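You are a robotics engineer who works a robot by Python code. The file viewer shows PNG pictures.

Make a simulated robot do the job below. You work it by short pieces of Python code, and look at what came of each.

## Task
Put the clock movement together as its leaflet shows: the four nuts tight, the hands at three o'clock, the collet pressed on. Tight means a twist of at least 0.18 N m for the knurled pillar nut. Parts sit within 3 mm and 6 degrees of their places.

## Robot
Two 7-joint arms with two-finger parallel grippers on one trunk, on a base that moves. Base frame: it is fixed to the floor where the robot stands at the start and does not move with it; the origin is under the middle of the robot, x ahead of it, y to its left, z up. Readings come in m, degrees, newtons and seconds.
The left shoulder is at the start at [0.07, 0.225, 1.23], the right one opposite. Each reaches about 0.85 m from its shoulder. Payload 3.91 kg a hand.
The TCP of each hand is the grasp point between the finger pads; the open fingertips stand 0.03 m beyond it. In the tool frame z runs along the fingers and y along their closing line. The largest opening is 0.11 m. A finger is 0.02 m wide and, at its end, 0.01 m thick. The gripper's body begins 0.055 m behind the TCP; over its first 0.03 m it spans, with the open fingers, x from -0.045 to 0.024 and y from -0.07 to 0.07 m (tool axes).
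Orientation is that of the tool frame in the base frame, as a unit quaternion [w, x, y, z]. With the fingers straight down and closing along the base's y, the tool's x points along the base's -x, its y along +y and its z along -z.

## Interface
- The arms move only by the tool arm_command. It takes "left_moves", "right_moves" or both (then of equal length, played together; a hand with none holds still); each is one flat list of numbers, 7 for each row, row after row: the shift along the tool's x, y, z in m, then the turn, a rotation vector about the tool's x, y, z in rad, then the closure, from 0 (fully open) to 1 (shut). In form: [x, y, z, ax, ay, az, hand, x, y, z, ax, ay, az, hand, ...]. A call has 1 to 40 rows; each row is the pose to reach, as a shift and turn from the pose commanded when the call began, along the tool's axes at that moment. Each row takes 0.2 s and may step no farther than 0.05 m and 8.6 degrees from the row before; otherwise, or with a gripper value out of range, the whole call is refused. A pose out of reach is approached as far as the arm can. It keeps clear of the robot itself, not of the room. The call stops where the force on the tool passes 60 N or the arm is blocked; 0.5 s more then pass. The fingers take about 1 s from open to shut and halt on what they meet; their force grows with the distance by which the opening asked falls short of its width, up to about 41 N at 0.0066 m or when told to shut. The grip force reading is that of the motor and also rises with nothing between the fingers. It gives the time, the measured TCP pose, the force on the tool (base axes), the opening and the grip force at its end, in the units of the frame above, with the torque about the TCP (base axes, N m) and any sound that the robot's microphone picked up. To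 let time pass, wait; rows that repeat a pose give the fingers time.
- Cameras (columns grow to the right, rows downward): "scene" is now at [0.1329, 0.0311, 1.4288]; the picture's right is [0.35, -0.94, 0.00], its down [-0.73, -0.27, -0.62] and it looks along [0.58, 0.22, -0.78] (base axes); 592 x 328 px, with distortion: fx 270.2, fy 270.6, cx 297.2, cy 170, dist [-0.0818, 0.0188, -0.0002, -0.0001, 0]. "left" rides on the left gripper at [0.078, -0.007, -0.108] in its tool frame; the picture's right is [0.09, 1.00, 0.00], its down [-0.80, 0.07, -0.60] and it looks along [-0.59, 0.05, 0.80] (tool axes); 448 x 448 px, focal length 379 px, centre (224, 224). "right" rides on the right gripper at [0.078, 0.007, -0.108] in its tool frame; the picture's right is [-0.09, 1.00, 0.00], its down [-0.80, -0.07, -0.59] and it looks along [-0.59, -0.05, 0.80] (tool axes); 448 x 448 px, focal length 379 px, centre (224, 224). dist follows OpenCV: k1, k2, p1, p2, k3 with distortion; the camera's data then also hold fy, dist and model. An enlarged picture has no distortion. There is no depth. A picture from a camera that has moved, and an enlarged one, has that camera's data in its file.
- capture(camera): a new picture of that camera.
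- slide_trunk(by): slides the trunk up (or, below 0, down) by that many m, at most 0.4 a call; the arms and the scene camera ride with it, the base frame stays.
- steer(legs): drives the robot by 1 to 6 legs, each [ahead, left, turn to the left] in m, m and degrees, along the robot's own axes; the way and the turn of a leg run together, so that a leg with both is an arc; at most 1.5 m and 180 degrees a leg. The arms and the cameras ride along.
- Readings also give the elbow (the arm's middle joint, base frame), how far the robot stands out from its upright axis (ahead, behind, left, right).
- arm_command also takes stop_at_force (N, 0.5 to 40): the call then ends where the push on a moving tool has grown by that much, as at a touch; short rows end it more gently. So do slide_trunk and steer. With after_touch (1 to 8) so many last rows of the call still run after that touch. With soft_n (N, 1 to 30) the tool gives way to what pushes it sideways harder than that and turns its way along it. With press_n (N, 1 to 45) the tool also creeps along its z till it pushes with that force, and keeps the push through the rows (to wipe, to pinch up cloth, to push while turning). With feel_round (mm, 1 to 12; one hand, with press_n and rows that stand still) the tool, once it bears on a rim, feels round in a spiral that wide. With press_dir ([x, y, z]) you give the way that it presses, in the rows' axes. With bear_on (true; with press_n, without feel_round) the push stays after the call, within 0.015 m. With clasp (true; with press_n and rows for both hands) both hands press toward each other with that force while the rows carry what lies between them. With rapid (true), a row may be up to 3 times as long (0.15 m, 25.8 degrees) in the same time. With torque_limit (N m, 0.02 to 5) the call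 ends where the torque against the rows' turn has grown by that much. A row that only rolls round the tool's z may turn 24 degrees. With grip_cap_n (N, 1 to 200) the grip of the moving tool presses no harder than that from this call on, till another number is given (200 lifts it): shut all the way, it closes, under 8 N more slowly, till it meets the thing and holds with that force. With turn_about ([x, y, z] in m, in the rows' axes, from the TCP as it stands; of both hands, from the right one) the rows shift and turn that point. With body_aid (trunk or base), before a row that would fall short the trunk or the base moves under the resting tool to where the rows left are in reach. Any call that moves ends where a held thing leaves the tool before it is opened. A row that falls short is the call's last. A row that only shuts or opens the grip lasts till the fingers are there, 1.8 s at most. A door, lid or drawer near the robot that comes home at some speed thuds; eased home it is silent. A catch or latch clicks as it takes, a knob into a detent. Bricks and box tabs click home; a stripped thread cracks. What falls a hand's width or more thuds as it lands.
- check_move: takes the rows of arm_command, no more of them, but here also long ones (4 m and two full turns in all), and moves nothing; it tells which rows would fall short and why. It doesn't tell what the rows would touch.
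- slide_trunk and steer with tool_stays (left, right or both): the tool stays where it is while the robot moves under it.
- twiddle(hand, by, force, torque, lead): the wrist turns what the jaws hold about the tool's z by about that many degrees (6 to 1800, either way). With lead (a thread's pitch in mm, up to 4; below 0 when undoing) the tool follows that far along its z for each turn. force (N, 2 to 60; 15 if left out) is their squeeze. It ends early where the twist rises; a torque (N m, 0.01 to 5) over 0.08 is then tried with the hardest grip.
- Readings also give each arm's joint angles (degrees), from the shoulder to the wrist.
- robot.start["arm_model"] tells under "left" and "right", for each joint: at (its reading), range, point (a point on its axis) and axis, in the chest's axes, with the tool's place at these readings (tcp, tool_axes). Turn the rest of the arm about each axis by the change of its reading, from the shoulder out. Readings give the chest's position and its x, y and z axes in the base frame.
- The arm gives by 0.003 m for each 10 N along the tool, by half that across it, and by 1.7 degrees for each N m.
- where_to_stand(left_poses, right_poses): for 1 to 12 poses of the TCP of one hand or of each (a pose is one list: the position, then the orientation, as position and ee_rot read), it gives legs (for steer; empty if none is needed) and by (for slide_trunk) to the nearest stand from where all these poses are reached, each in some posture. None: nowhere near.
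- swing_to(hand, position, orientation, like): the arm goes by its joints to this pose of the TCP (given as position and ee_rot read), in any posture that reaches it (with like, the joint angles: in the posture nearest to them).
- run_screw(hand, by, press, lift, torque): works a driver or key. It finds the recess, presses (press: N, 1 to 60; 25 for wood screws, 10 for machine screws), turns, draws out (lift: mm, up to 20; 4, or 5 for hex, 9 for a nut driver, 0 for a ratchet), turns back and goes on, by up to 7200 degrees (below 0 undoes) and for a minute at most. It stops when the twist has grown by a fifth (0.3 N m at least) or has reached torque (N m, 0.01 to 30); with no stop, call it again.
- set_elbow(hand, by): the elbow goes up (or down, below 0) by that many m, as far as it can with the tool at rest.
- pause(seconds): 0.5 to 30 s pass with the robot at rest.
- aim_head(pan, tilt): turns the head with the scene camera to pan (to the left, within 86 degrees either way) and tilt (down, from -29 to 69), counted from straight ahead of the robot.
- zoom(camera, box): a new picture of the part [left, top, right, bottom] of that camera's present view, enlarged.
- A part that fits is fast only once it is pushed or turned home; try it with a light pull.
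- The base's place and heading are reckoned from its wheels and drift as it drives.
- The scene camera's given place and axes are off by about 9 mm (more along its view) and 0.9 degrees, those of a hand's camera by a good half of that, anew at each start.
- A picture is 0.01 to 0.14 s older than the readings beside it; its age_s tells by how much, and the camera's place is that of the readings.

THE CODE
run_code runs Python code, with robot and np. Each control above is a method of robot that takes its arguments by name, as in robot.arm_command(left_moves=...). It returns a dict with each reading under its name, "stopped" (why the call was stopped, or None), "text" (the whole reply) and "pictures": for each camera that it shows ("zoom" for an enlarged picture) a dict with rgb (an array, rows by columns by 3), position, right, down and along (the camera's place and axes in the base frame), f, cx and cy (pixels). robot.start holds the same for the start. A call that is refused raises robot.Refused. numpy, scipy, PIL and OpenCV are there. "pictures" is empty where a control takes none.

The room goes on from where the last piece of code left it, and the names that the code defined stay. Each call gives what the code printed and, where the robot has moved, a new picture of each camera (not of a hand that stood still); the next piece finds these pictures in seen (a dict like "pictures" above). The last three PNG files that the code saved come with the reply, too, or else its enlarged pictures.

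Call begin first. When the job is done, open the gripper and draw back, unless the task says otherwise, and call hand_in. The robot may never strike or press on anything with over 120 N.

Request:
begin()

```text
The code runs in /workdir/runs/start0.
time_s: 0.0
left_position: [0.4191, 0.3406, 1.1171]
left_ee_rot: [-0.001, 0.0, 1.0, -0.001]
left_wrist_force: [0.3, -0.1, 1.2]
left_torque: [0.01, -0.03, -0.01]
left_width: 0.1097
left_grasp_force: 0.2
left_joint angles: [-16.3, 129.7, 23.7, 113.5, -75.1, 35.2, 132.4]
left_elbow: [0.1442, 0.4497, 1.4144]
right_position: [0.3066, 0.0179, 1.1734]
right_ee_rot: [0.0, 0.001, 1.0, -0.001]
right_wrist_force: [0.2, 0.7, -0.6]
right_torque: [-0.02, 0.01, -0.02]
right_width: 0.1101
right_grasp_force: 0.1
right_joint angles: [154.1, 13.5, -107.5, 119.2, -52.8, 52.7, -155.9]
right_elbow: [0.2043, -0.2761, 1.4973]
trunk travel left (down, up): [-0.725, 0.215]
robot x, y, heading: [0.0023, 0.0012, 0.0]
stands out: [0.472, 0.265, 0.534, 0.344]
chest position: [0.0049, 0.0011, 1.2343]
chest axes: [[1.0, 0.0, -0.003], [0.0, 1.0, -0.0015], [0.003, 0.0015, 1.0]]
head pan, tilt: [20.2, 51.3]
at 0 s; pictures: scene, right, left
```

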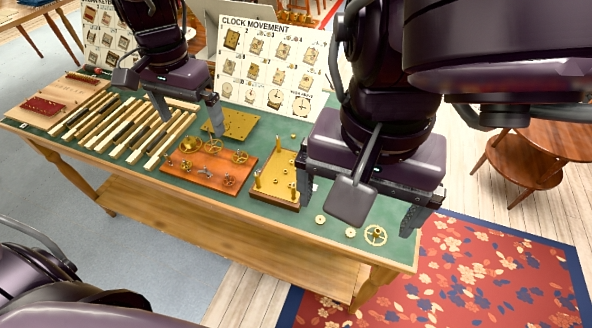

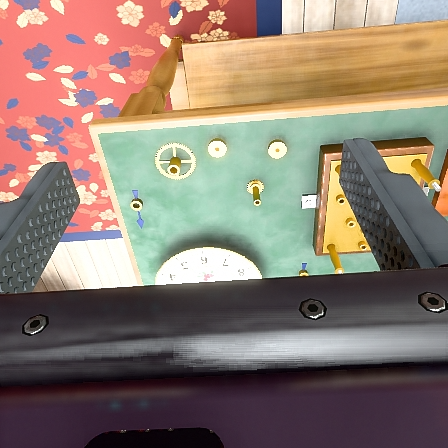

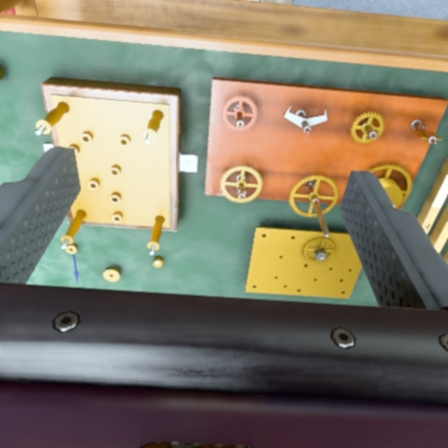

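```python
import json
from PIL import Image
print(robot.start.keys())
print(robot.start['arm_model'])
def save(p,name):
    Image.fromarray(np.asarray(p['rgb']).astype(np.uint8)).save(name)
r=robot.zoom(camera='scene',box=[205,10,345,125])
print(r['text'])
p=r['pictures']['zoom'];print({k:v for k,v in p.items() if k!='rgb'},p['rgb'].shape)
save(p,'a.png')
```

```text
dict_keys(['stopped', 'text', 'time_s', 'left_position', 'left_ee_rot', 'left_wrist_force', 'left_torque', 'left_width', 'left_grasp_force', 'left_joint angles', 'left_elbow', 'right_position', 'right_ee_rot', 'right_wrist_force', 'right_torque', 'right_width', 'right_grasp_force', 'right_joint angles', 'right_elbow', 'trunk travel left (down, up)', 'robot x, y, heading', 'stands out', 'chest position', 'chest axes', 'head pan, tilt', 'pictures', 'arm_model'])
{'left': {'at': [-16.34, 129.71, 23.7, 113.52, -75.09, 35.2, 132.44], 'range': [[-66.0, 170.0], [-23.0, 147.0], [-147.0, 147.0], [2.0, 144.0], [-84.0, 84.0], [-115.0, 115.0], [-172.0, 172.0]], 'point': [[0.0663, 0.1532, -0.0034], [0.0663, 0.2232, -0.0033], [0.0823, 0.2923, 0.052], [0.139, 0.4486, 0.182], [0.3821, 0.3061, 0.1345], [0.4115, 0.3381, 0.0734], [0.4118, 0.3382, 0.0184]], 'axis': [[0.0, -1.0, -0.0015], [0.9604, 0.0004, -0.2785], [-0.1779, -0.7684, -0.6147], [0.1899, 0.5861, -0.7876], [-0.5485, -0.602, -0.5802], [-0.738, 0.6747, -0.0024], [-0.005, -0.0019, 1.0]], 'slides': [False, False, False, False, False, False, False], 'tcp': [0.4125, 0.3385, -0.1166], 'tool_axes': [[-1.0, -0.0001, -0.005], [-0.0001, 1.0, 0.0019], [0.005, 0.0019, -1.0]]}, 'right': {'at': [154.07, 13.53, -107.49, 119.16, -52.8, 52.74, -155.89], 'range': [[-66.0, 170.0], [-23.0, 147.0], [-147.0, 147.0], [2.0, 144.0], [-84.0, 84.0], [-115.0, 115.0], [-172.0, 172.0]], 'point':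 [[0.0663, -0.1568, -0.0038], [0.0663, -0.2268, -0.0039], [0.1044, -0.248, 0.0748], [0.2004, -0.2788, 0.2601], [0.2442, -0.0105, 0.1724], [0.2989, 0.014, 0.1273], [0.2992, 0.0141, 0.0723]], 'axis': [[0.0, -1.0, -0.0015], [0.9006, 0.0006, -0.4346], [0.4225, -0.2352, 0.8753], [-0.8284, 0.2915, 0.4782], [0.5481, 0.2464, 0.7993], [-0.4091, 0.9125, -0.0007], [0.0054, 0.0016, -1.0]], 'slides': [False, False, False, False, False, False, False], 'tcp': [0.3, 0.0143, -0.0627], 'tool_axes': [[-1.0, -0.0006, -0.0054], [-0.0007, 1.0, 0.0016], [0.0054, 0.0016, -1.0]]}}
2.72 times; it has an f, cx and cy of its own
{'position': array([0.1329, 0.0311, 1.4288]), 'right': array([ 3.461e-01, -9.382e-01,  4.000e-04]), 'down': array([-0.7341, -0.271 , -0.6226]), 'along': array([ 0.5843,  0.2152, -0.7825]), 'f': 734.9, 'cx': 359.0, 'cy': 450.5, 'age_s': 0.027} (328, 592, 3)
at 0 s; pictures: a.png
```

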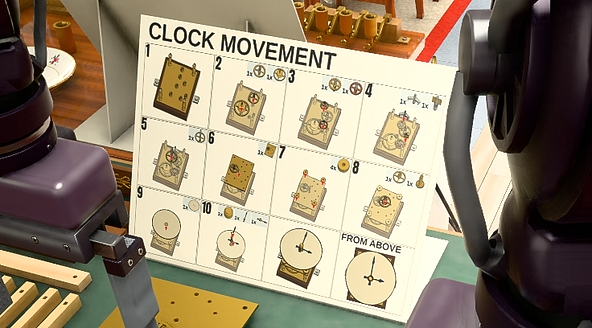

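```python
def zoomsave(cam,box,name,scale=2):
    r=robot.zoom(camera=cam,box=box)
    p=r['pictures']['zoom']
    im=Image.fromarray(np.asarray(p['rgb']).astype(np.uint8))
    if scale!=1: im=im.resize((int(im.width*scale),int(im.height*scale)),Image.LANCZOS)
    im.save(name)
    return p
zoomsave('scene',[215,20,285,60],'a.png')
zoomsave('scene',[265,28,335,68],'b.png')
zoomsave('scene',[212,52,282,92],'c.png')
```

```text
at 0 s; pictures: a.png, b.png, c.png
```

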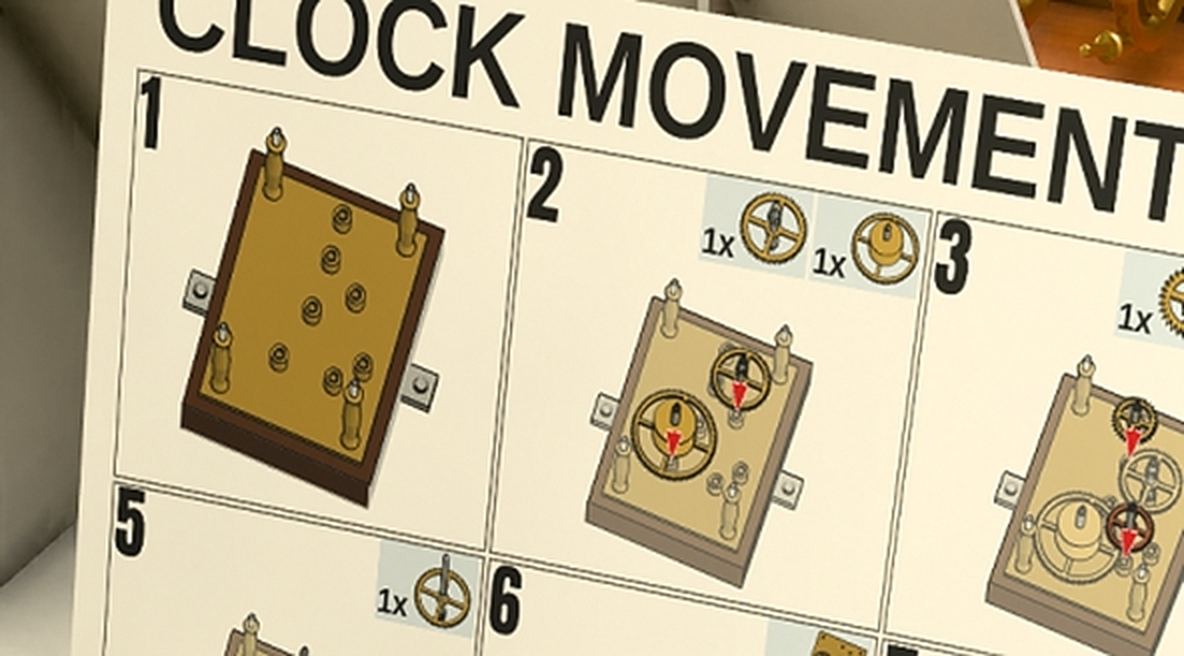

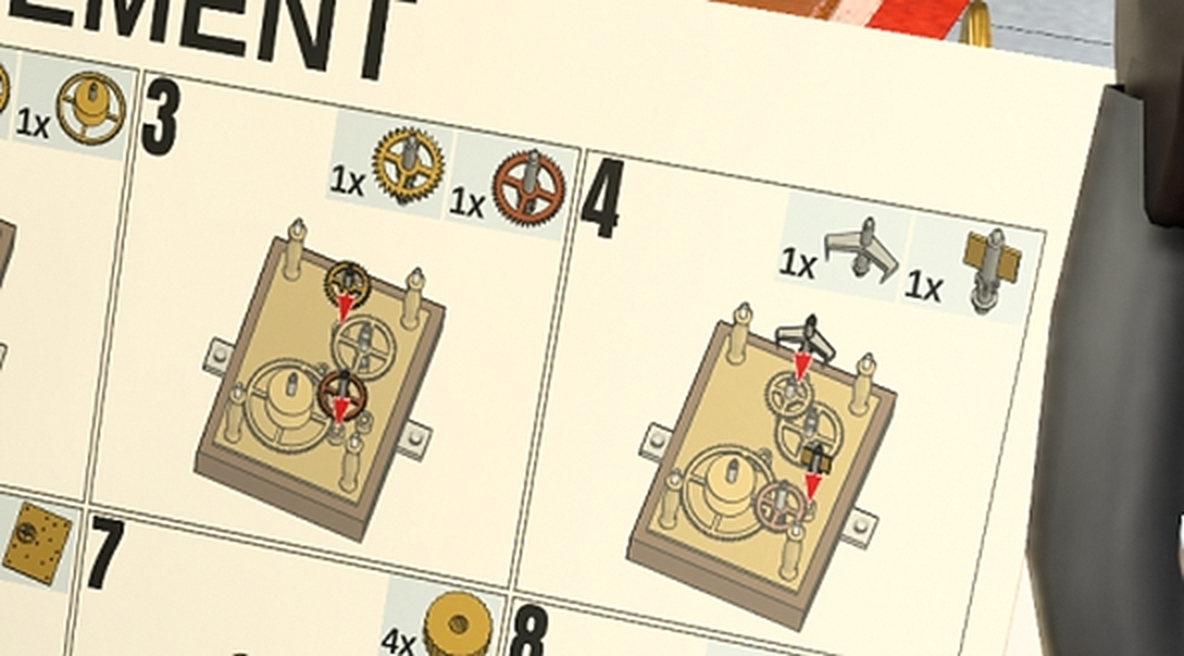

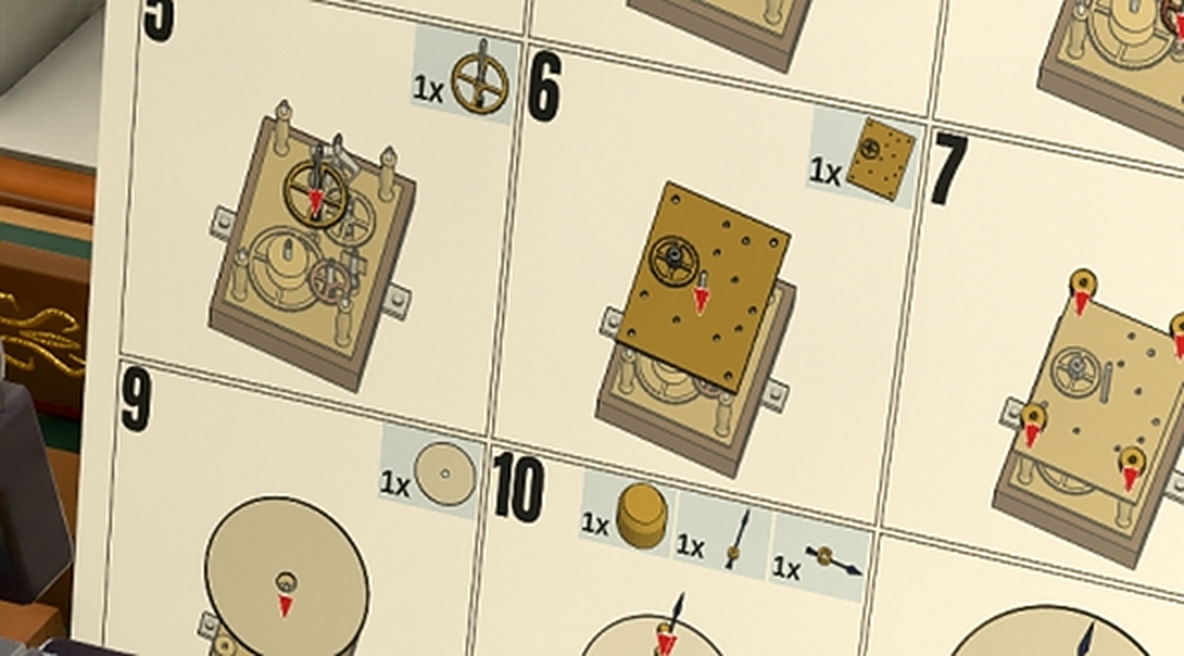

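```python
zoomsave('scene',[260,55,330,95],'a.png')
zoomsave('scene',[210,75,280,115],'b.png')
zoomsave('scene',[257,82,327,122],'c.png')
```

```text
at 0 s; pictures: a.png, b.png, c.png
```

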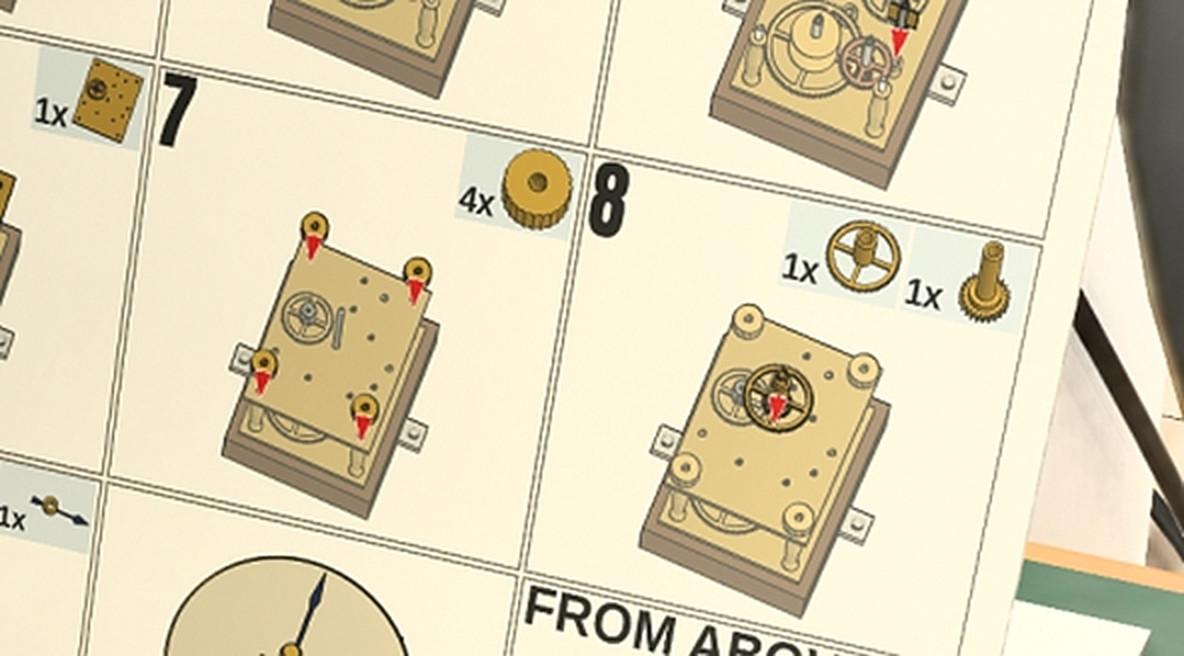

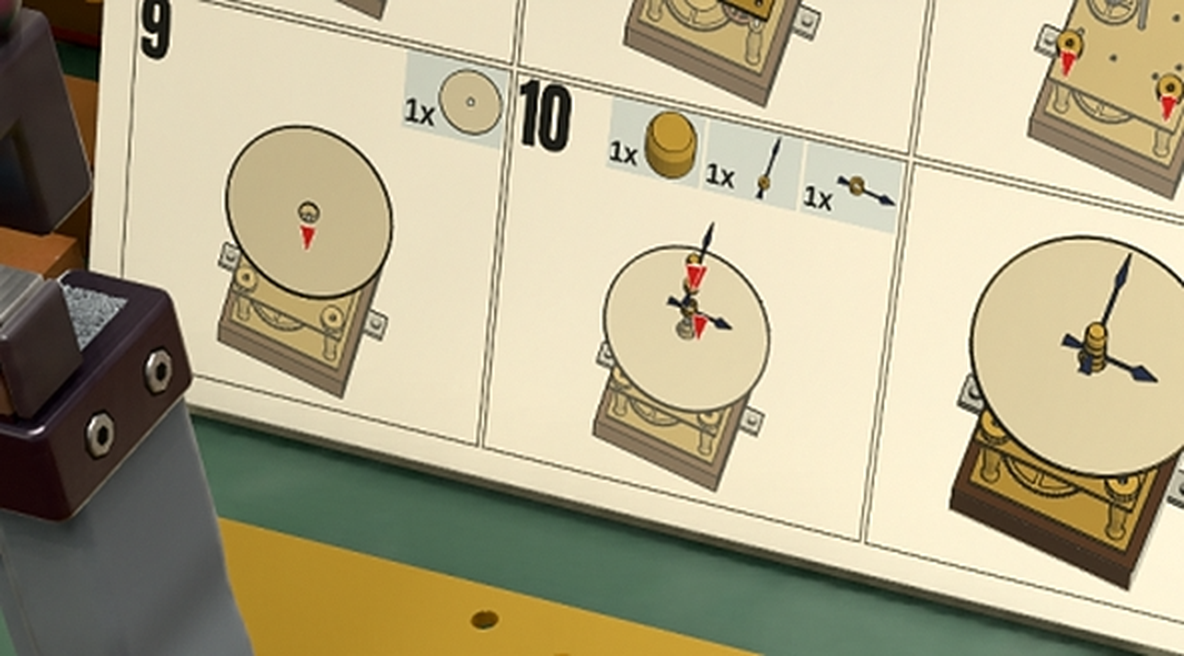

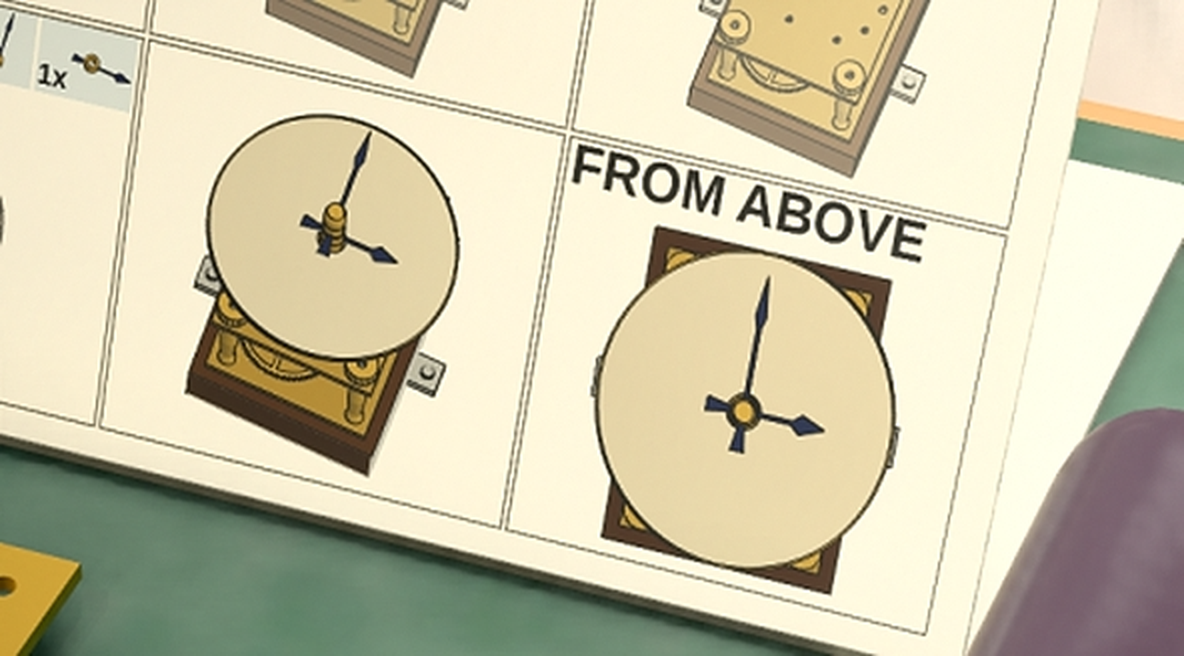

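```python
zoomsave('left',[20,60,220,300],'a.png')
zoomsave('left',[200,60,448,310],'b.png')
zoomsave('right',[110,110,330,300],'c.png')
```

```text
at 0 s; pictures: a.png, b.png, c.png
```

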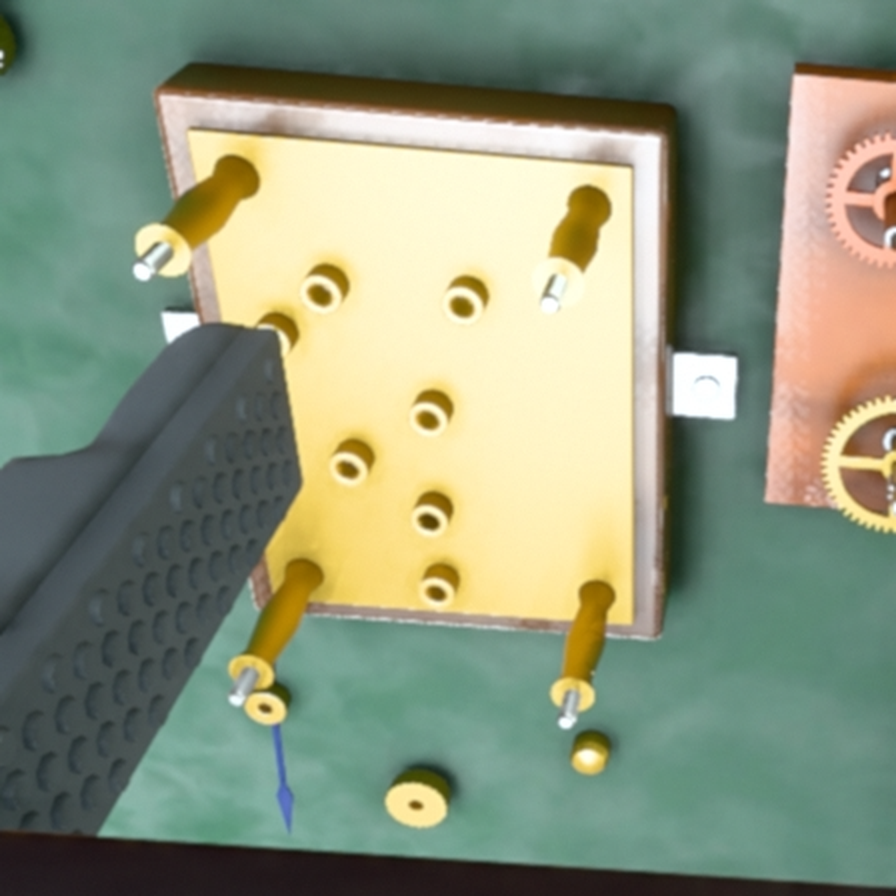

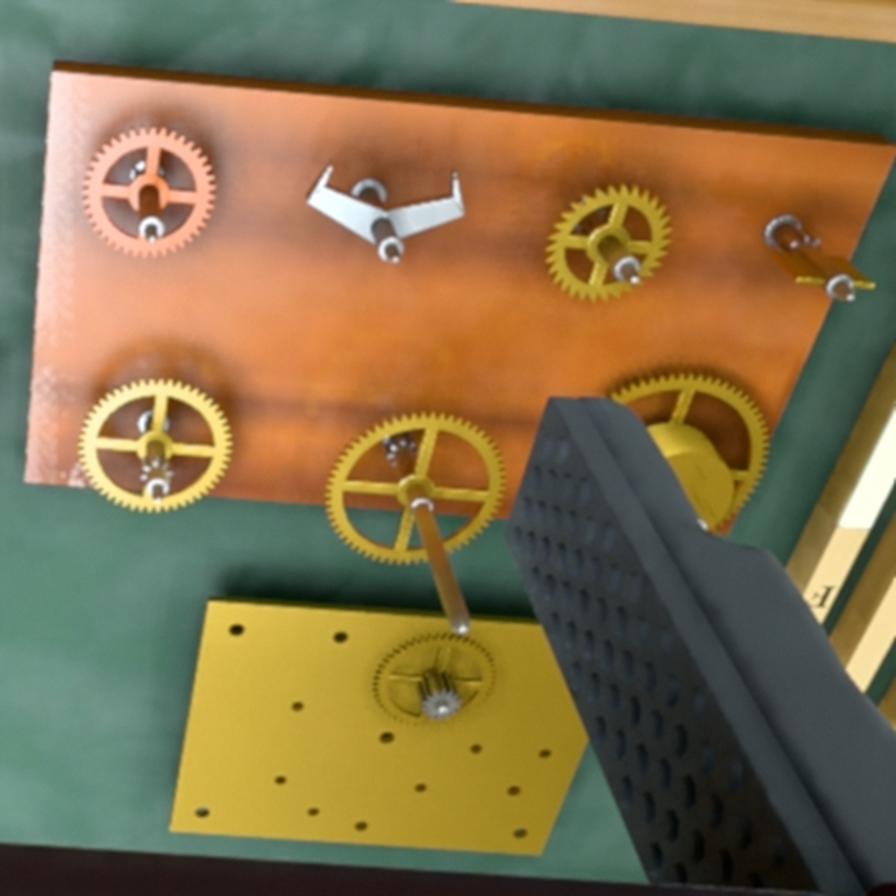

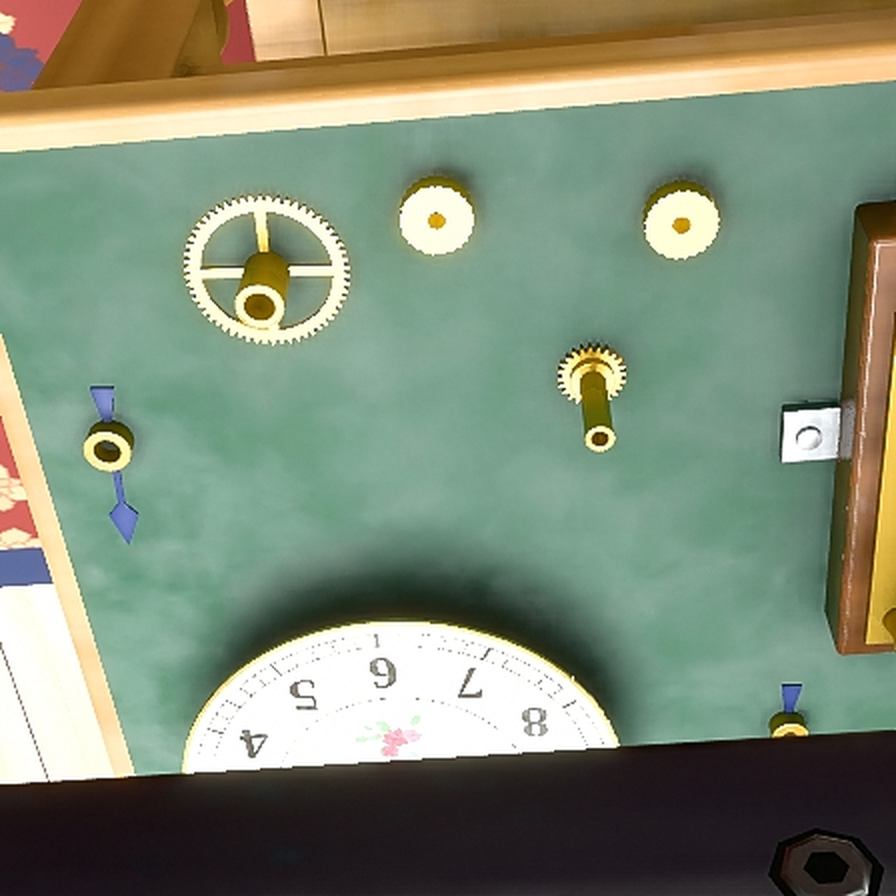

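```python
import os
lib = r'''
import numpy as np, cv2, pickle, time
from PIL import Image, ImageDraw
from scipy.spatial.transform import Rotation as Rot, Slerp
np.set_printoptions(precision=4,suppress=True,linewidth=160)
def q2R(q): return Rot.from_quat([q[1],q[2],q[3],q[0]])
def R2q(R):
    q=R.as_quat(); return [q[3],q[0],q[1],q[2]]
def ray(p,u,v):
    f=p['f']; fy=p.get('fy',f)
    x=(u-p['cx'])/f; y=(v-p['cy'])/fy
    if p.get('dist') is not None:
        K=np.array([[f,0,p['cx']],[0,fy,p['cy']],[0,0,1.]])
        x,y=cv2.undistortPoints(np.array([[[u,v]]],float),K,np.array(p['dist'],float))[0,0]
    d=np.array(p['along'])+x*np.array(p['right'])+y*np.array(p['down'])
    return np.array(p['position'],float), d/np.linalg.norm(d)
def onz(p,u,v,z):
    o,d=ray(p,u,v); return o+d*(z-o[2])/d[2]
def proj(p,X):
    X=np.asarray(X,float)-np.array(p['position'])
    z=X@np.array(p['along']); x=X@np.array(p['right'])/z; y=X@np.array(p['down'])/z
    if p.get('dist') is not None:
        k=p['dist']; r2=x*x+y*y; s=1+k[0]*r2+k[1]*r2*r2; x=x*s;y=y*s
    return np.stack([p['cx']+p['f']*x,p['cy']+p.get('fy',p['f'])*y],-1)
def tri(obs):
    A=np.zeros((3,3));b=np.zeros(3);rs=[]
    for p,u,v in obs:
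        o,d=ray(p,u,v);M=np.eye(3)-np.outer(d,d);A+=M;b+=M@o;rs.append((o,M))
    X=np.linalg.solve(A,b)
    return X,[round(float(np.linalg.norm(M@(X-o))*1000),2) for o,M in rs]
'''
open('lib.py','w').write(lib); exec(lib)
P=robot.start['pictures']
for k in P: print(k,{a:b for a,b in P[k].items() if a!='rgb'})
print(tri([(P['left'],43,130),(P['right'],437,186)]))
print(tri([(P['left'],188,163),(P['scene'],262,160)]))
print(tri([(P['right'],174,166),(P['scene'],377,231)]))
print(tri([(P['right'],277,149),(P['scene'],320,218)]))
```

```text
scene {'position': array([0.1329, 0.0311, 1.4288]), 'right': array([ 0.3461, -0.9382,  0.0004]), 'down': array([-0.7341, -0.271 , -0.6226]), 'along': array([ 0.5843,  0.2152, -0.7825]), 'f': 270.2, 'cx': 297.2, 'cy': 170.0, 'fy': 270.6, 'dist': array([-0.0818,  0.0188, -0.0002, -0.0001,  0.    ]), 'model': 'radial', 'age_s': 0.027}
right {'position': array([0.2285, 0.0236, 1.2801]), 'right': array([ 0.0863,  0.9963, -0.0011]), 'down': array([ 0.8027, -0.0689,  0.5925]), 'along': array([ 0.5902, -0.0521, -0.8056]), 'f': 378.7, 'cx': 224.0, 'cy': 224.0, 'age_s': 0.036}
left {'position': array([0.3422, 0.3357, 1.227 ]), 'right': array([-0.0875,  0.9962, -0.0003]), 'down': array([0.8009, 0.0706, 0.5947]), 'along': array([ 0.5924,  0.0518, -0.804 ]), 'f': 378.7, 'cx': 224.0, 'cy': 224.0, 'age_s': 0.049}
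(array([0.4506, 0.2162, 0.9592]), [13.0, 13.0])
(array([0.5639, 0.3068, 0.8305]), [13.07, 13.07])
(array([ 0.3437, -0.0202,  1.054 ]), [0.2, 0.2])
(array([0.3931, 0.0696, 0.9426]), [9.26, 9.26])
at 0 s; pictures: none, as the robot has not moved
```

```python
print(tri([(P['left'],148,138),(P['right'],437,187)]))
print(tri([(P['left'],47,147),(P['right'],309,201)]))
print(tri([(P['left'],176,228),(P['scene'],278,147)]))
zoomsave('scene',[150,95,330,225],'a.png')
zoomsave('scene',[270,120,450,280],'b.png')
```

```text
(array([0.5044, 0.273 , 0.8618]), [4.02, 4.02])
(array([0.5679, 0.1285, 0.7764]), [3.24, 3.24])
(array([0.6731, 0.2958, 0.7955]), [0.11, 0.11])
at 0 s; pictures: a.png, b.png
```

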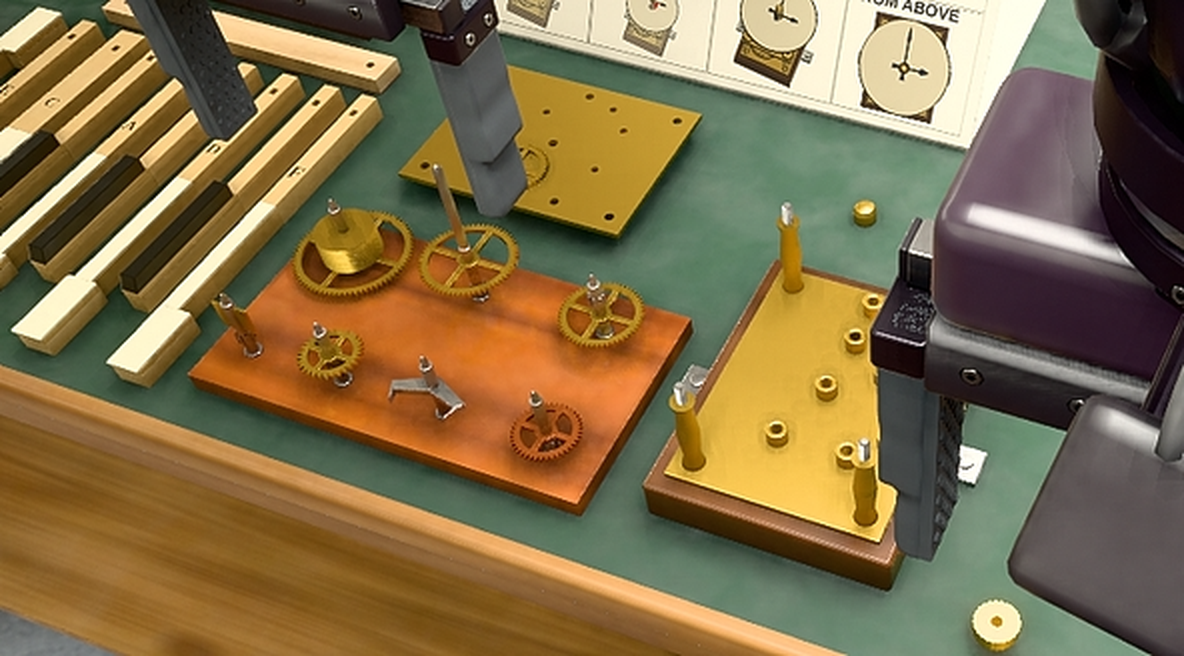

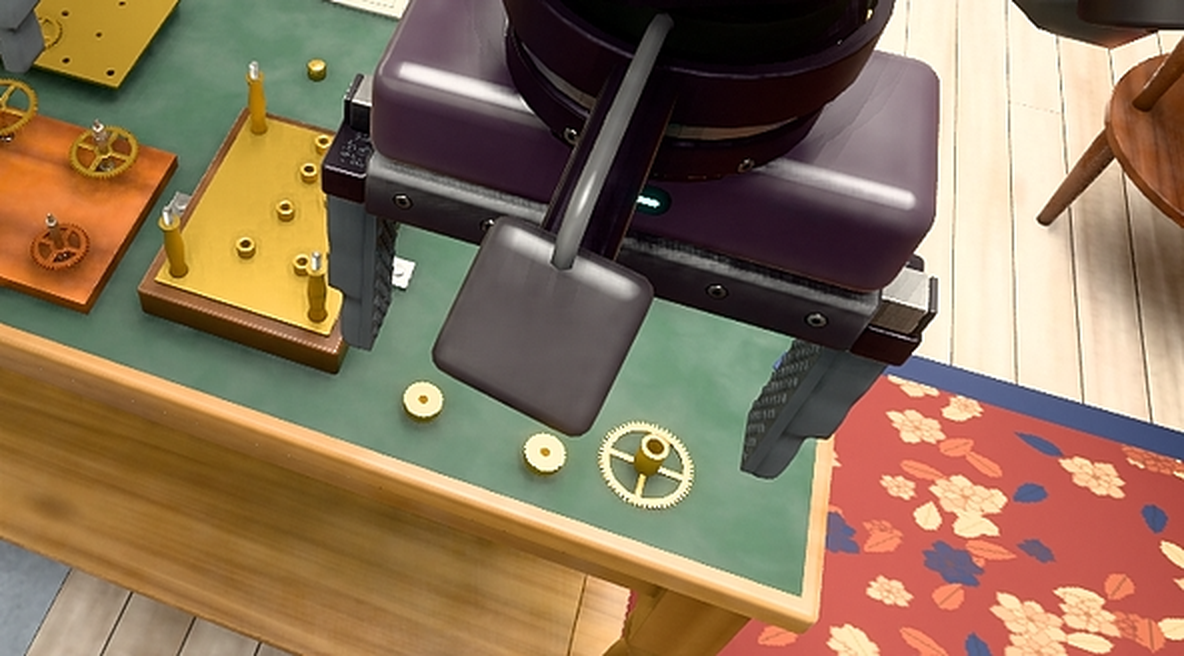

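```python
lib2 = r'''
R0=Rot.from_quat([0,1,0,0])
def Rd(yaw=0,pitch=0,roll=0):
    # yaw about base z; pitch about (yawed) y ; roll about (yawed) x
    return Rot.from_euler('z',yaw,degrees=True)*Rot.from_euler('y',pitch,degrees=True)*Rot.from_euler('x',roll,degrees=True)*R0
def upd(r):
    for k,v in r.items():
        if k not in('pictures','text'): S[k]=v
    return r
def pose(h): return np.array(S[h+'_position'],float), q2R(S[h+'_ee_rot'])
def ypr(R): return (R*R0.inv()).as_euler('ZYX',degrees=True)
def w2c(w): return float(np.clip(1-w/0.11,0,1))
def rows_to(h,pos=None,R=None,c=None,step=0.03,astep=6.,n=None,hold=0):
    p,Rc=pose(h)
    pos=p if pos is None else np.asarray(pos,float)
    d=Rc.inv().apply(pos-p); rv=np.zeros(3) if R is None else (Rc.inv()*R).as_rotvec()
    c=G[h] if c is None else c
    if n is None: n=int(max(1,np.ceil(np.linalg.norm(d)/step),np.ceil(np.degrees(np.linalg.norm(rv))/astep)))
    rows=[]
    for i in range(1,n+1):
        s=i/n; rows+=list(d*s)+list(rv*s)+[c]
    for i in range(hold): rows+=list(d)+list(rv)+[c]
    return [float(x) for x in rows]
def st(h):
    p,R=pose(h)
    return f"{h} p={p} ypr={ypr(R).round(2)} F={S[h+'_wrist_force']} T={S[h+'_torque']} w={S[h+'_width']} g={S[h+'_grasp_force']}"
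def extra(r):
    keys=('time_s','left_','right_','trunk travel','robot x','stands out','chest ','head pan')
    return ' | '.join(l for l in r['text'].split('\n') if l.strip() and not l.startswith(keys))
def cmd(h,rows,v=True,**kw):
    r=upd(robot.arm_command(**{h+'_moves':[float(x) for x in rows]},**kw))
    G[h]=rows[-1]
    if v or r['stopped']: print(st(h),'| stopped:',r['stopped'],'|',extra(r))
    return r
def move(h,pos=None,R=None,c=None,step=0.03,astep=6.,n=None,hold=0,v=True,**kw):
    return cmd(h,rows_to(h,pos,R,c,step,astep,n,hold),v,**kw)
def fine(h,pos,R,tol=0.00015,it=3,v=True,**kw):
    r=move(h,pos,R,v=False,**kw)
    for i in range(it):
        if r['stopped']: break
        p,Rc=pose(h)
        if np.linalg.norm(p-pos)<tol and (Rc.inv()*R).magnitude()<np.radians(0.15): break
        if np.linalg.norm(p-pos)>0.005: print('far off',p-pos); break
        r=move(h,pos,R,v=False)
    if v: print(st(h))
    return r
def rel(h,d,**kw):
    p,R=pose(h); return move(h,p+np.array(d,float),None,**kw)
def grip(h,w,**kw):
    return cmd(h,[0,0,0,0,0,0,w2c(w)],**kw)
def chk(h,pos,R):
    r=robot.check_move(**{h+'_moves':rows_to(h,pos,R,n=1)}); print(r['text']); return r
def tag(p,cam):
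    p=dict(p); p['cam']=cam
    if cam!='scene':
        p['tp'],p['tR']=pose(cam)
    PICS.append(p); p['id']=len(PICS)-1
    return p
def cap(cam):
    return tag(robot.capture(camera=cam)['pictures'][cam],cam)
def zoom(cam,box):
    return tag(robot.zoom(camera=cam,box=[float(b) for b in box])['pictures']['zoom'],cam)
def show(p,name,scale=2,pts=None):
    im=Image.fromarray(np.asarray(p['rgb'] if isinstance(p,dict) else p).astype(np.uint8))
    if scale!=1: im=im.resize((int(im.width*scale),int(im.height*scale)),Image.LANCZOS)
    if pts is not None:
        d=ImageDraw.Draw(im)
        for u,v in pts:
            u=(u+0.5)*scale-0.5;v=(v+0.5)*scale-0.5
            d.line([u-5,v,u+5,v],fill=(255,0,0));d.line([u,v-5,u,v+5],fill=(255,0,0))
    im.save(name)
'''
open('lib2.py','w').write(lib2); exec(lib2)
S={};G={'left':0.,'right':0.};PICS=[]
upd(robot.start)
chk('right',[0.40,-0.12,1.10],Rd(0))
chk('left',[0.52,0.22,1.02],Rd(0))
for y in (0.55,0.4,0.2,0.0,-0.1):
    for x in (0.5,0.75):
        print(x,y); chk('left',[x,y,0.82],Rd(0))
```

```text
right hand would fall short: row 1 (row 1: joint 3, 7 at its end (1 is at the shoulder); short by 0.011 m and 0.0 degrees; another posture of the arm reaches the last pose; with body_aid the robot looks for a place from which the rows are in reach)
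every row is in reach
0.5 0.55
left hand would fall short: row 1 (row 1: joint 1 at its end (1 is at the shoulder); short by 0.028 m and 0.0 degrees; another posture of the arm reaches the last pose; with body_aid the robot looks for a place from which the rows are in reach)
0.75 0.55
left hand would fall short: row 1 (row 1: joint 1, 2 at its end (1 is at the shoulder); short by 0.228 m and 0.0 degrees; no clear posture reaches the last pose from here; it does with the base 0.141 m ahead and 0.141 to the left; with body_aid the robot looks for a place from which the rows are in reach)
0.5 0.4
every row is in reach
0.75 0.4
left hand would fall short: row 1 (row 1: joint 1, 2 at its end (1 is at the shoulder); short by 0.21 m and 0.0 degrees; no clear posture reaches the last pose from here; it does with the base 0.1 m ahead and 0.0 to the left and the trunk moved by -0.15; with body_aid the robot looks for a place from which the rows are in reach)
0.5 0.2
left hand would fall short: row 1 (row 1: joint 1, 2 at its end (1 is at the shoulder); short by 0.066 m and 0.0 degrees; another posture of the arm reaches the last pose; with body_aid the robot looks for a place from which the rows are in reach)
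0.75 0.2
left hand would fall short: row 1 (row 1: joint 1, 2 at its end (1 is at the shoulder); short by 0.247 m and 0.0 degrees; no clear posture reaches the last pose from here; it does with the base 0.1 m ahead and 0.0 to the left and the trunk moved by -0.15; with body_aid the robot looks for a place from which the rows are in reach)
0.5 0.0
left hand would fall short: row 1 (row 1: joint 1, 2 at its end (1 is at the shoulder); short by 0.206 m and 0.0 degrees; another posture of the arm reaches the last pose; with body_aid the robot looks for a place from which the rows are in reach)
0.75 0.0
left hand would fall short: row 1 (row 1: joint 1, 2 at its end (1 is at the shoulder); short by 0.347 m and 0.0 degrees; no clear posture reaches the last pose from here; it does with the base 0.2 m ahead and 0.0 to the left; with body_aid the robot looks for a place from which the rows are in reach)
0.5 -0.1
left hand would fall short: row 1 (row 1: joint 1, 2 at its end (1 is at the shoulder); short by 0.289 m and 0.0 degrees; another posture of the arm reaches the last pose; with body_aid the robot looks for a place from which the rows are in reach)
0.75 -0.1
left hand would fall short: row 1 (row 1: joint 1, 2 at its end (1 is at the shoulder); short by 0.412 m and 0.0 degrees; no clear posture reaches the last pose from here; it does with the base 0.141 m ahead and -0.141 to the left; with body_aid the robot looks for a place from which the rows are in reach)
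at 0 s; pictures: scene
```

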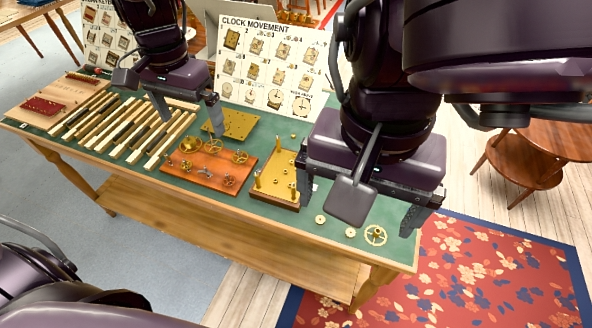

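```python
for n,(u,v,z) in dict(red=(240,113,.8),anchor=(307,125,.82),esc=(368,127,.81),fly=(428,137,.82),third=(242,184,.81),centre=(314,196,.82),barrel=(385,186,.8),pl1=(257,227,.785),pl2=(246,291,.785),pl3=(350,298,.785),collet=(158,262,.78),nut=(112,274,.78),mh=(70,249,.78),b1=(50,93,.8),b2=(170,104,.8),b3=(170,227,.8),edge=(224,52,.775)).items():
    print(n,onz(P['left'],u,v,z))
for n,(u,v,z) in dict(hw=(175,160,.78),nut=(217,148,.785),nut2=(277,149,.785),cannon=(255,187,.78),hh=(136,205,.78),dial=(208,290,.79),corner=(91,124,.775),edge=(400,97,.775)).items():
    print(n,onz(P['right'],u,v,z))
print(onz(P['scene'],213,104,.775),onz(P['scene'],315,123,.775),onz(P['scene'],417,274,.775),onz(P['scene'],2,124,.775))
lib3=r'''
AM=robot.start['arm_model']
def fk(h,q):
    m=AM[h]; R=np.eye(3); t=np.zeros(3); pts=[];axs=[]
    for i in range(7):
        a=np.array(m['axis'][i]);a=a/np.linalg.norm(a);p=np.array(m['point'][i])
        pts.append(R@p+t);axs.append(R@a)
        Ri=Rot.from_rotvec(a*np.radians(q[i]-m['at'][i])).as_matrix()
        t=R@(p-Ri@p)+t; R=R@Ri
    return R@np.array(m['tcp'])+t, R@np.array(m['tool_axes']).T, np.array(pts),np.array(axs)
from scipy.optimize import least_squares
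def ik(h,pos,R,chest,q0):
    rg=np.array(AM[h]['range']); Rm=R.as_matrix(); mid=rg.mean(1); half=(rg[:,1]-rg[:,0])/2
    def f(q):
        p,Rt,_,_=fk(h,q)
        return np.r_[(p+chest-pos)*1000,Rot.from_matrix(Rm.T@Rt).as_rotvec()*300,0.5*((q-mid)/half)**4]
    s=least_squares(f,np.clip(q0,rg[:,0]+.1,rg[:,1]-.1),bounds=(rg[:,0],rg[:,1]),max_nfev=60)
    return s.x,np.linalg.norm(s.fun[:6]),np.min(np.minimum(s.x-rg[:,0],rg[:,1]-s.x))
'''
open('lib3.py','w').write(lib3); exec(lib3)
rng=np.random.default_rng(0)
for h,pos in (('left',[0.55,0.35,0.85]),('right',[0.55,0.05,0.85])):
  for chest in ([0.1,0.15,1.15],):
    rg=np.array(AM[h]['range'])
    for k in range(14):
        q,e,m=ik(h,np.array(pos),Rd(0),np.array(chest),rng.uniform(rg[:,0],rg[:,1]))
        if e<1: print(h,chest,q.round(0),round(e,2),round(m),fk(h,q)[2][3]+chest)
```

```text
red [0.4967 0.3676 0.8   ]
anchor [0.4965 0.4425 0.82  ]
esc [0.4965 0.5156 0.81  ]
fly [0.4985 0.5833 0.82  ]
third [0.5845 0.3798 0.81  ]
centre [0.5881 0.4717 0.82  ]
barrel [0.5769 0.5672 0.8   ]
pl1 [0.6691 0.4127 0.785 ]
pl2 [0.8033 0.413  0.785 ]
pl3 [0.8047 0.5908 0.785 ]
collet [0.7554 0.2668 0.78  ]
nut [0.7884 0.1918 0.78  ]
mh [0.7402 0.1319 0.78  ]
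b1 [0.4926 0.1537 0.8   ]
b2 [0.4933 0.2872 0.8   ]
b3 [0.6687 0.2878 0.8   ]
edge [0.4384 0.344  0.775 ]
hw [ 0.4733 -0.0699  0.78  ]
nut [ 0.4575 -0.0068  0.785 ]
nut2 [0.4663 0.0778 0.785 ]
cannon [0.529  0.0446 0.78  ]
hh [ 0.5458 -0.1442  0.78  ]
dial [ 0.7355 -0.0505  0.79  ]
corner [ 0.4112 -0.178   0.775 ]
edge [0.41   0.2418 0.775 ]
[0.8153 0.6322 0.775 ] [0.8458 0.2255 0.775 ] [ 0.4202 -0.1722  0.775 ] [0.4354 1.3784 0.775 ]
left [0.1, 0.15, 1.15] [ 108.   44. -120.  108.  -70.    7.  152.] 0.0 14 [0.3877 0.567  1.2088]
left [0.1, 0.15, 1.15] [-61. 142.  45. 109. -58.  13. 157.] 0.0 5 [0.3888 0.5445 1.2543]
left [0.1, 0.15, 1.15] [ 108.   44. -119.  108.  -70.    7.  152.] 0.0 14 [0.3876 0.5674 1.2076]
left [0.1, 0.15, 1.15] [-61. 142.  45. 109. -58.  13. 157.] 0.0 5 [0.3888 0.5445 1.2543]
right [0.1, 0.15, 1.15] [ 105.   27. -115.  103.  -70.    9.  165.] 0.0 7 [ 0.4351 -0.1956  1.2093]
right [0.1, 0.15, 1.15] [ 105.   27. -115.  103.  -70.    9.  165.] 0.0 7 [ 0.4351 -0.1956  1.2093]
right [0.1, 0.15, 1.15] [ 103.   27. -112.  103.  -72.    8.  164.] 0.0 8 [ 0.4357 -0.1987  1.2006]
at 0 s; pictures: none, as the robot has not moved
```

```python
tl={'mv':(0.58,0.22,0.85),'mvhi':(0.58,0.22,1.0),'mvfar':(0.66,0.15,0.88),'mvnear':(0.50,0.15,0.88),'red':(0.5,0.37,0.84),'fly':(0.5,0.58,0.84),'barrel':(0.58,0.57,0.84),'plate':(0.74,0.5,0.81),'collet':(0.755,0.267,0.805),'nut':(0.79,0.19,0.805)}
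tr={'mv':(0.58,0.22,0.85),'mvhi':(0.58,0.22,1.0),'mvfar':(0.66,0.28,0.88),'mvnear':(0.50,0.28,0.88),'hw':(0.47,-0.07,0.82),'nut2':(0.466,0.078,0.805),'hh':(0.546,-0.144,0.805),'dial':(0.735,-0.05,0.81),'collet':(0.755,0.267,0.805),'nut':(0.79,0.19,0.805)}
for chest in ([0.1,0.22,1.2],[0.1,0.22,1.1],[0.1,0.22,1.0],[0.14,0.22,1.1]):
    for h,T in (('left',tl),('right',tr)):
        out=[]
        for n,p in T.items():
            q,e,m=ik(h,np.array(p),Rd(60 if h=='right' else -60),np.array(chest),np.array([105,40,-115,105,-70,8,100 if h=='left' else 100.]))
            out.append(f"{n}:{e:.0f}/{m:.0f}/q7={q[6]:.0f}")
        print(chest,h,' '.join(out))
```

```text
[0.1, 0.22, 1.2] left mv:0/20/q7=107 mvhi:0/19/q7=112 mvfar:0/6/q7=94 mvnear:0/20/q7=125 red:0/18/q7=102 fly:0/12/q7=64 barrel:0/15/q7=62 plate:0/17/q7=51 collet:14/0/q7=84 nut:59/0/q7=92
[0.1, 0.22, 1.2] right mv:0/19/q7=107 mvhi:0/18/q7=112 mvfar:0/8/q7=94 mvnear:0/20/q7=125 hw:0/15/q7=78 nut2:0/19/q7=105 hh:0/17/q7=60 dial:0/16/q7=53 collet:41/0/q7=94 nut:44/0/q7=87
[0.1, 0.22, 1.1] left mv:0/20/q7=112 mvhi:0/19/q7=110 mvfar:0/7/q7=99 mvnear:0/21/q7=129 red:0/17/q7=108 fly:0/3/q7=68 barrel:0/9/q7=66 plate:0/13/q7=57 collet:3/0/q7=81 nut:46/0/q7=91
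[0.1, 0.22, 1.1] right mv:0/19/q7=112 mvhi:0/19/q7=111 mvfar:0/8/q7=99 mvnear:0/21/q7=129 hw:0/7/q7=84 nut2:0/17/q7=113 hh:0/9/q7=65 dial:0/13/q7=60 collet:29/0/q7=94 nut:32/0/q7=84
[0.1, 0.22, 1.0] left mv:0/18/q7=111 mvhi:0/18/q7=103 mvfar:0/4/q7=103 mvnear:0/21/q7=128 red:0/15/q7=109 fly:3/0/q7=68 barrel:0/5/q7=65 plate:0/8/q7=57 collet:6/0/q7=78 nut:46/0/q7=91
[0.1, 0.22, 1.0] right mv:0/20/q7=112 mvhi:0/18/q7=103 mvfar:0/5/q7=102 mvnear:0/21/q7=128 hw:0/2/q7=86 nut2:0/16/q7=116 hh:0/3/q7=66 dial:0/9/q7=60 collet:29/0/q7=93 nut:34/0/q7=82
[0.14, 0.22, 1.1] left mv:0/20/q7=119 mvhi:0/20/q7=117 mvfar:0/13/q7=107 mvnear:0/20/q7=135 red:0/15/q7=114 fly:0/0/q7=69 barrel:0/7/q7=68 plate:0/14/q7=64 collet:0/16/q7=82 nut:19/0/q7=91
[0.14, 0.22, 1.1] right mv:0/21/q7=119 mvhi:0/20/q7=117 mvfar:0/14/q7=107 mvnear:0/22/q7=136 hw:0/4/q7=86 nut2:0/11/q7=119 hh:0/6/q7=67 dial:0/14/q7=67 collet:3/0/q7=99 nut:4/0/q7=83
at 0 s; pictures: none, as the robot has not moved
```

```python
r=upd(robot.aim_head(pan=35,tilt=69)); print(r['text'])
show(cap('scene'),'a.png')
r=robot.where_to_stand(left_poses=[[0.58,0.22,0.85]+R2q(Rd(-60)),[0.5,0.58,0.84]+R2q(Rd(-60)),[0.74,0.5,0.81]+R2q(Rd(0))],right_poses=[[0.58,0.22,0.85]+R2q(Rd(60)),[0.47,-0.07,0.82]+R2q(Rd(60)),[0.79,0.19,0.805]+R2q(Rd(60))]);print(r['text'])
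```

```text
time_s: 1.2
left_position: [0.4191, 0.3407, 1.1167]
left_ee_rot: [-0.001, 0.0, 1.0, -0.001]
left_wrist_force: [-0.1, 0.9, -0.3]
left_torque: [0.01, -0.02, 0.01]
left_width: 0.1097
left_grasp_force: 0.0
left_joint angles: [-16.4, 129.7, 23.7, 113.5, -75.1, 35.2, 132.4]
left_elbow: [0.1442, 0.4497, 1.4144]
right_position: [0.3064, 0.0174, 1.1731]
right_ee_rot: [-0.001, 0.001, 1.0, -0.001]
right_wrist_force: [-0.1, 0.2, -0.2]
right_torque: [-0.01, 0.05, 0.0]
right_width: 0.1101
right_grasp_force: 0.0
right_joint angles: [154.1, 13.6, -107.5, 119.2, -52.8, 52.8, -155.9]
right_elbow: [0.2043, -0.2761, 1.4973]
trunk travel left (down, up): [-0.725, 0.215]
robot x, y, heading: [0.0023, 0.0012, 0.0]
stands out: [0.472, 0.265, 0.534, 0.344]
chest position: [0.0049, 0.0011, 1.2343]
chest axes: [[1.0, 0.0, -0.003], [0.0, 1.0, -0.0015], [0.003, 0.0015, 1.0]]
head pan, tilt: [35.1, 68.8]
legs: [[0.15, 0.3, 0.0]]
by: -0.2
at 1 s; pictures: scene, a.png
```

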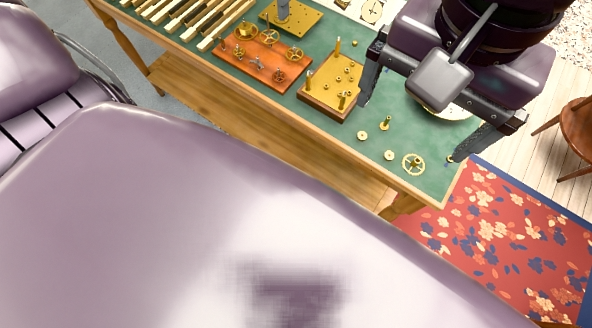

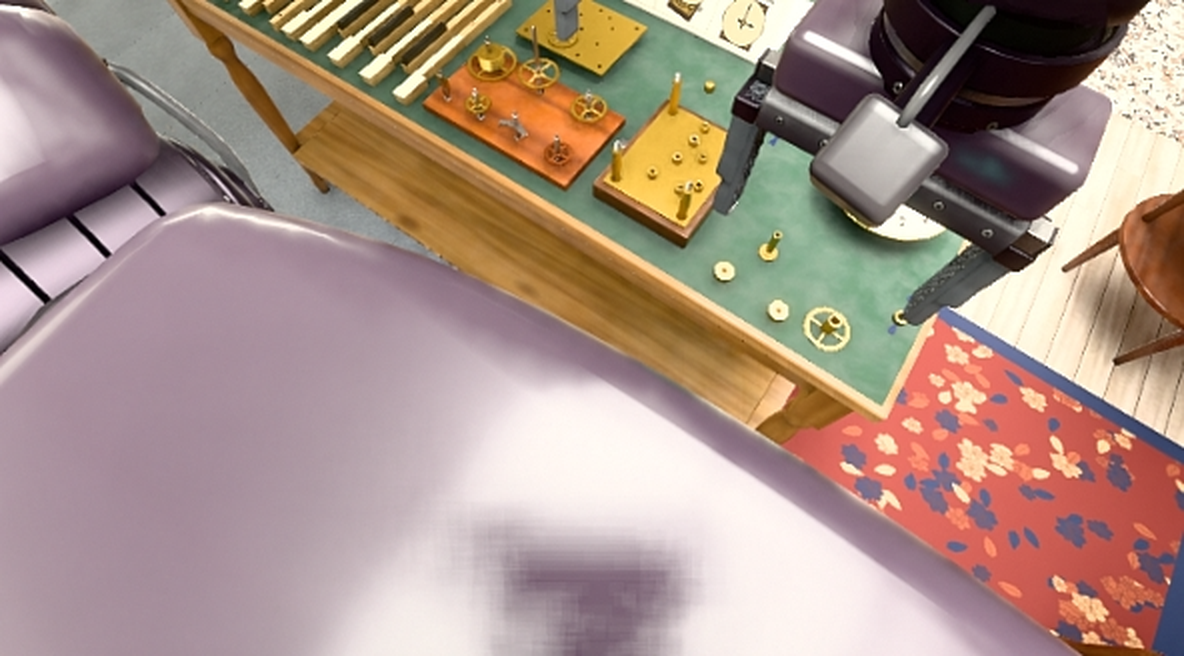

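```python
r=upd(robot.aim_head(pan=0,tilt=55))
ch=np.array(S['chest position'])
q,e,m=ik('left',np.array([0.40,0.25,1.12]),Rd(-150),ch,np.array([105,40,-115,105,-70,8,0.]));print(q,e,m)
r=upd(robot.swing_to(hand='left',position=[0.40,0.25,1.12],orientation=R2q(Rd(-150)),like=[float(x) for x in q]));print(r['text'])
```

```text
[ 152.3476   49.6087 -134.88    120.8144  -78.4382   34.952    -0.6526] 0.0018067278651081686 5.561786702443527
time_s: 9.5
left_position: [0.3997, 0.2505, 1.1197]
left_ee_rot: [0.002, 0.965, 0.261, 0.002]
left_wrist_force: [0.1, -0.7, -0.2]
left_torque: [0.04, -0.01, -0.01]
left_width: 0.1097
left_grasp_force: 0.1
left_joint angles: [151.1, 50.5, -132.7, 121.5, -79.7, 34.0, 0.3]
left_elbow: [0.1789, 0.4446, 1.4001]
right_position: [0.3066, 0.0178, 1.1733]
right_ee_rot: [-0.001, 0.001, 1.0, -0.001]
right_wrist_force: [-0.5, 0.4, 0.3]
right_torque: [-0.02, 0.03, 0.0]
right_width: 0.1101
right_grasp_force: 0.0
right_joint angles: [154.1, 13.4, -107.5, 119.1, -52.8, 52.9, -155.9]
right_elbow: [0.2039, -0.2783, 1.4951]
trunk travel left (down, up): [-0.725, 0.215]
robot x, y, heading: [0.0023, 0.0012, 0.0]
stands out: [0.49, 0.265, 0.527, 0.344]
chest position: [0.005, 0.0008, 1.2341]
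chest axes: [[1.0, 0.0, -0.0031], [0.0, 1.0, -0.0012], [0.0031, 0.0012, 1.0]]
head pan, tilt: [0.0, 55.1]
at 10 s; pictures: scene, left
```

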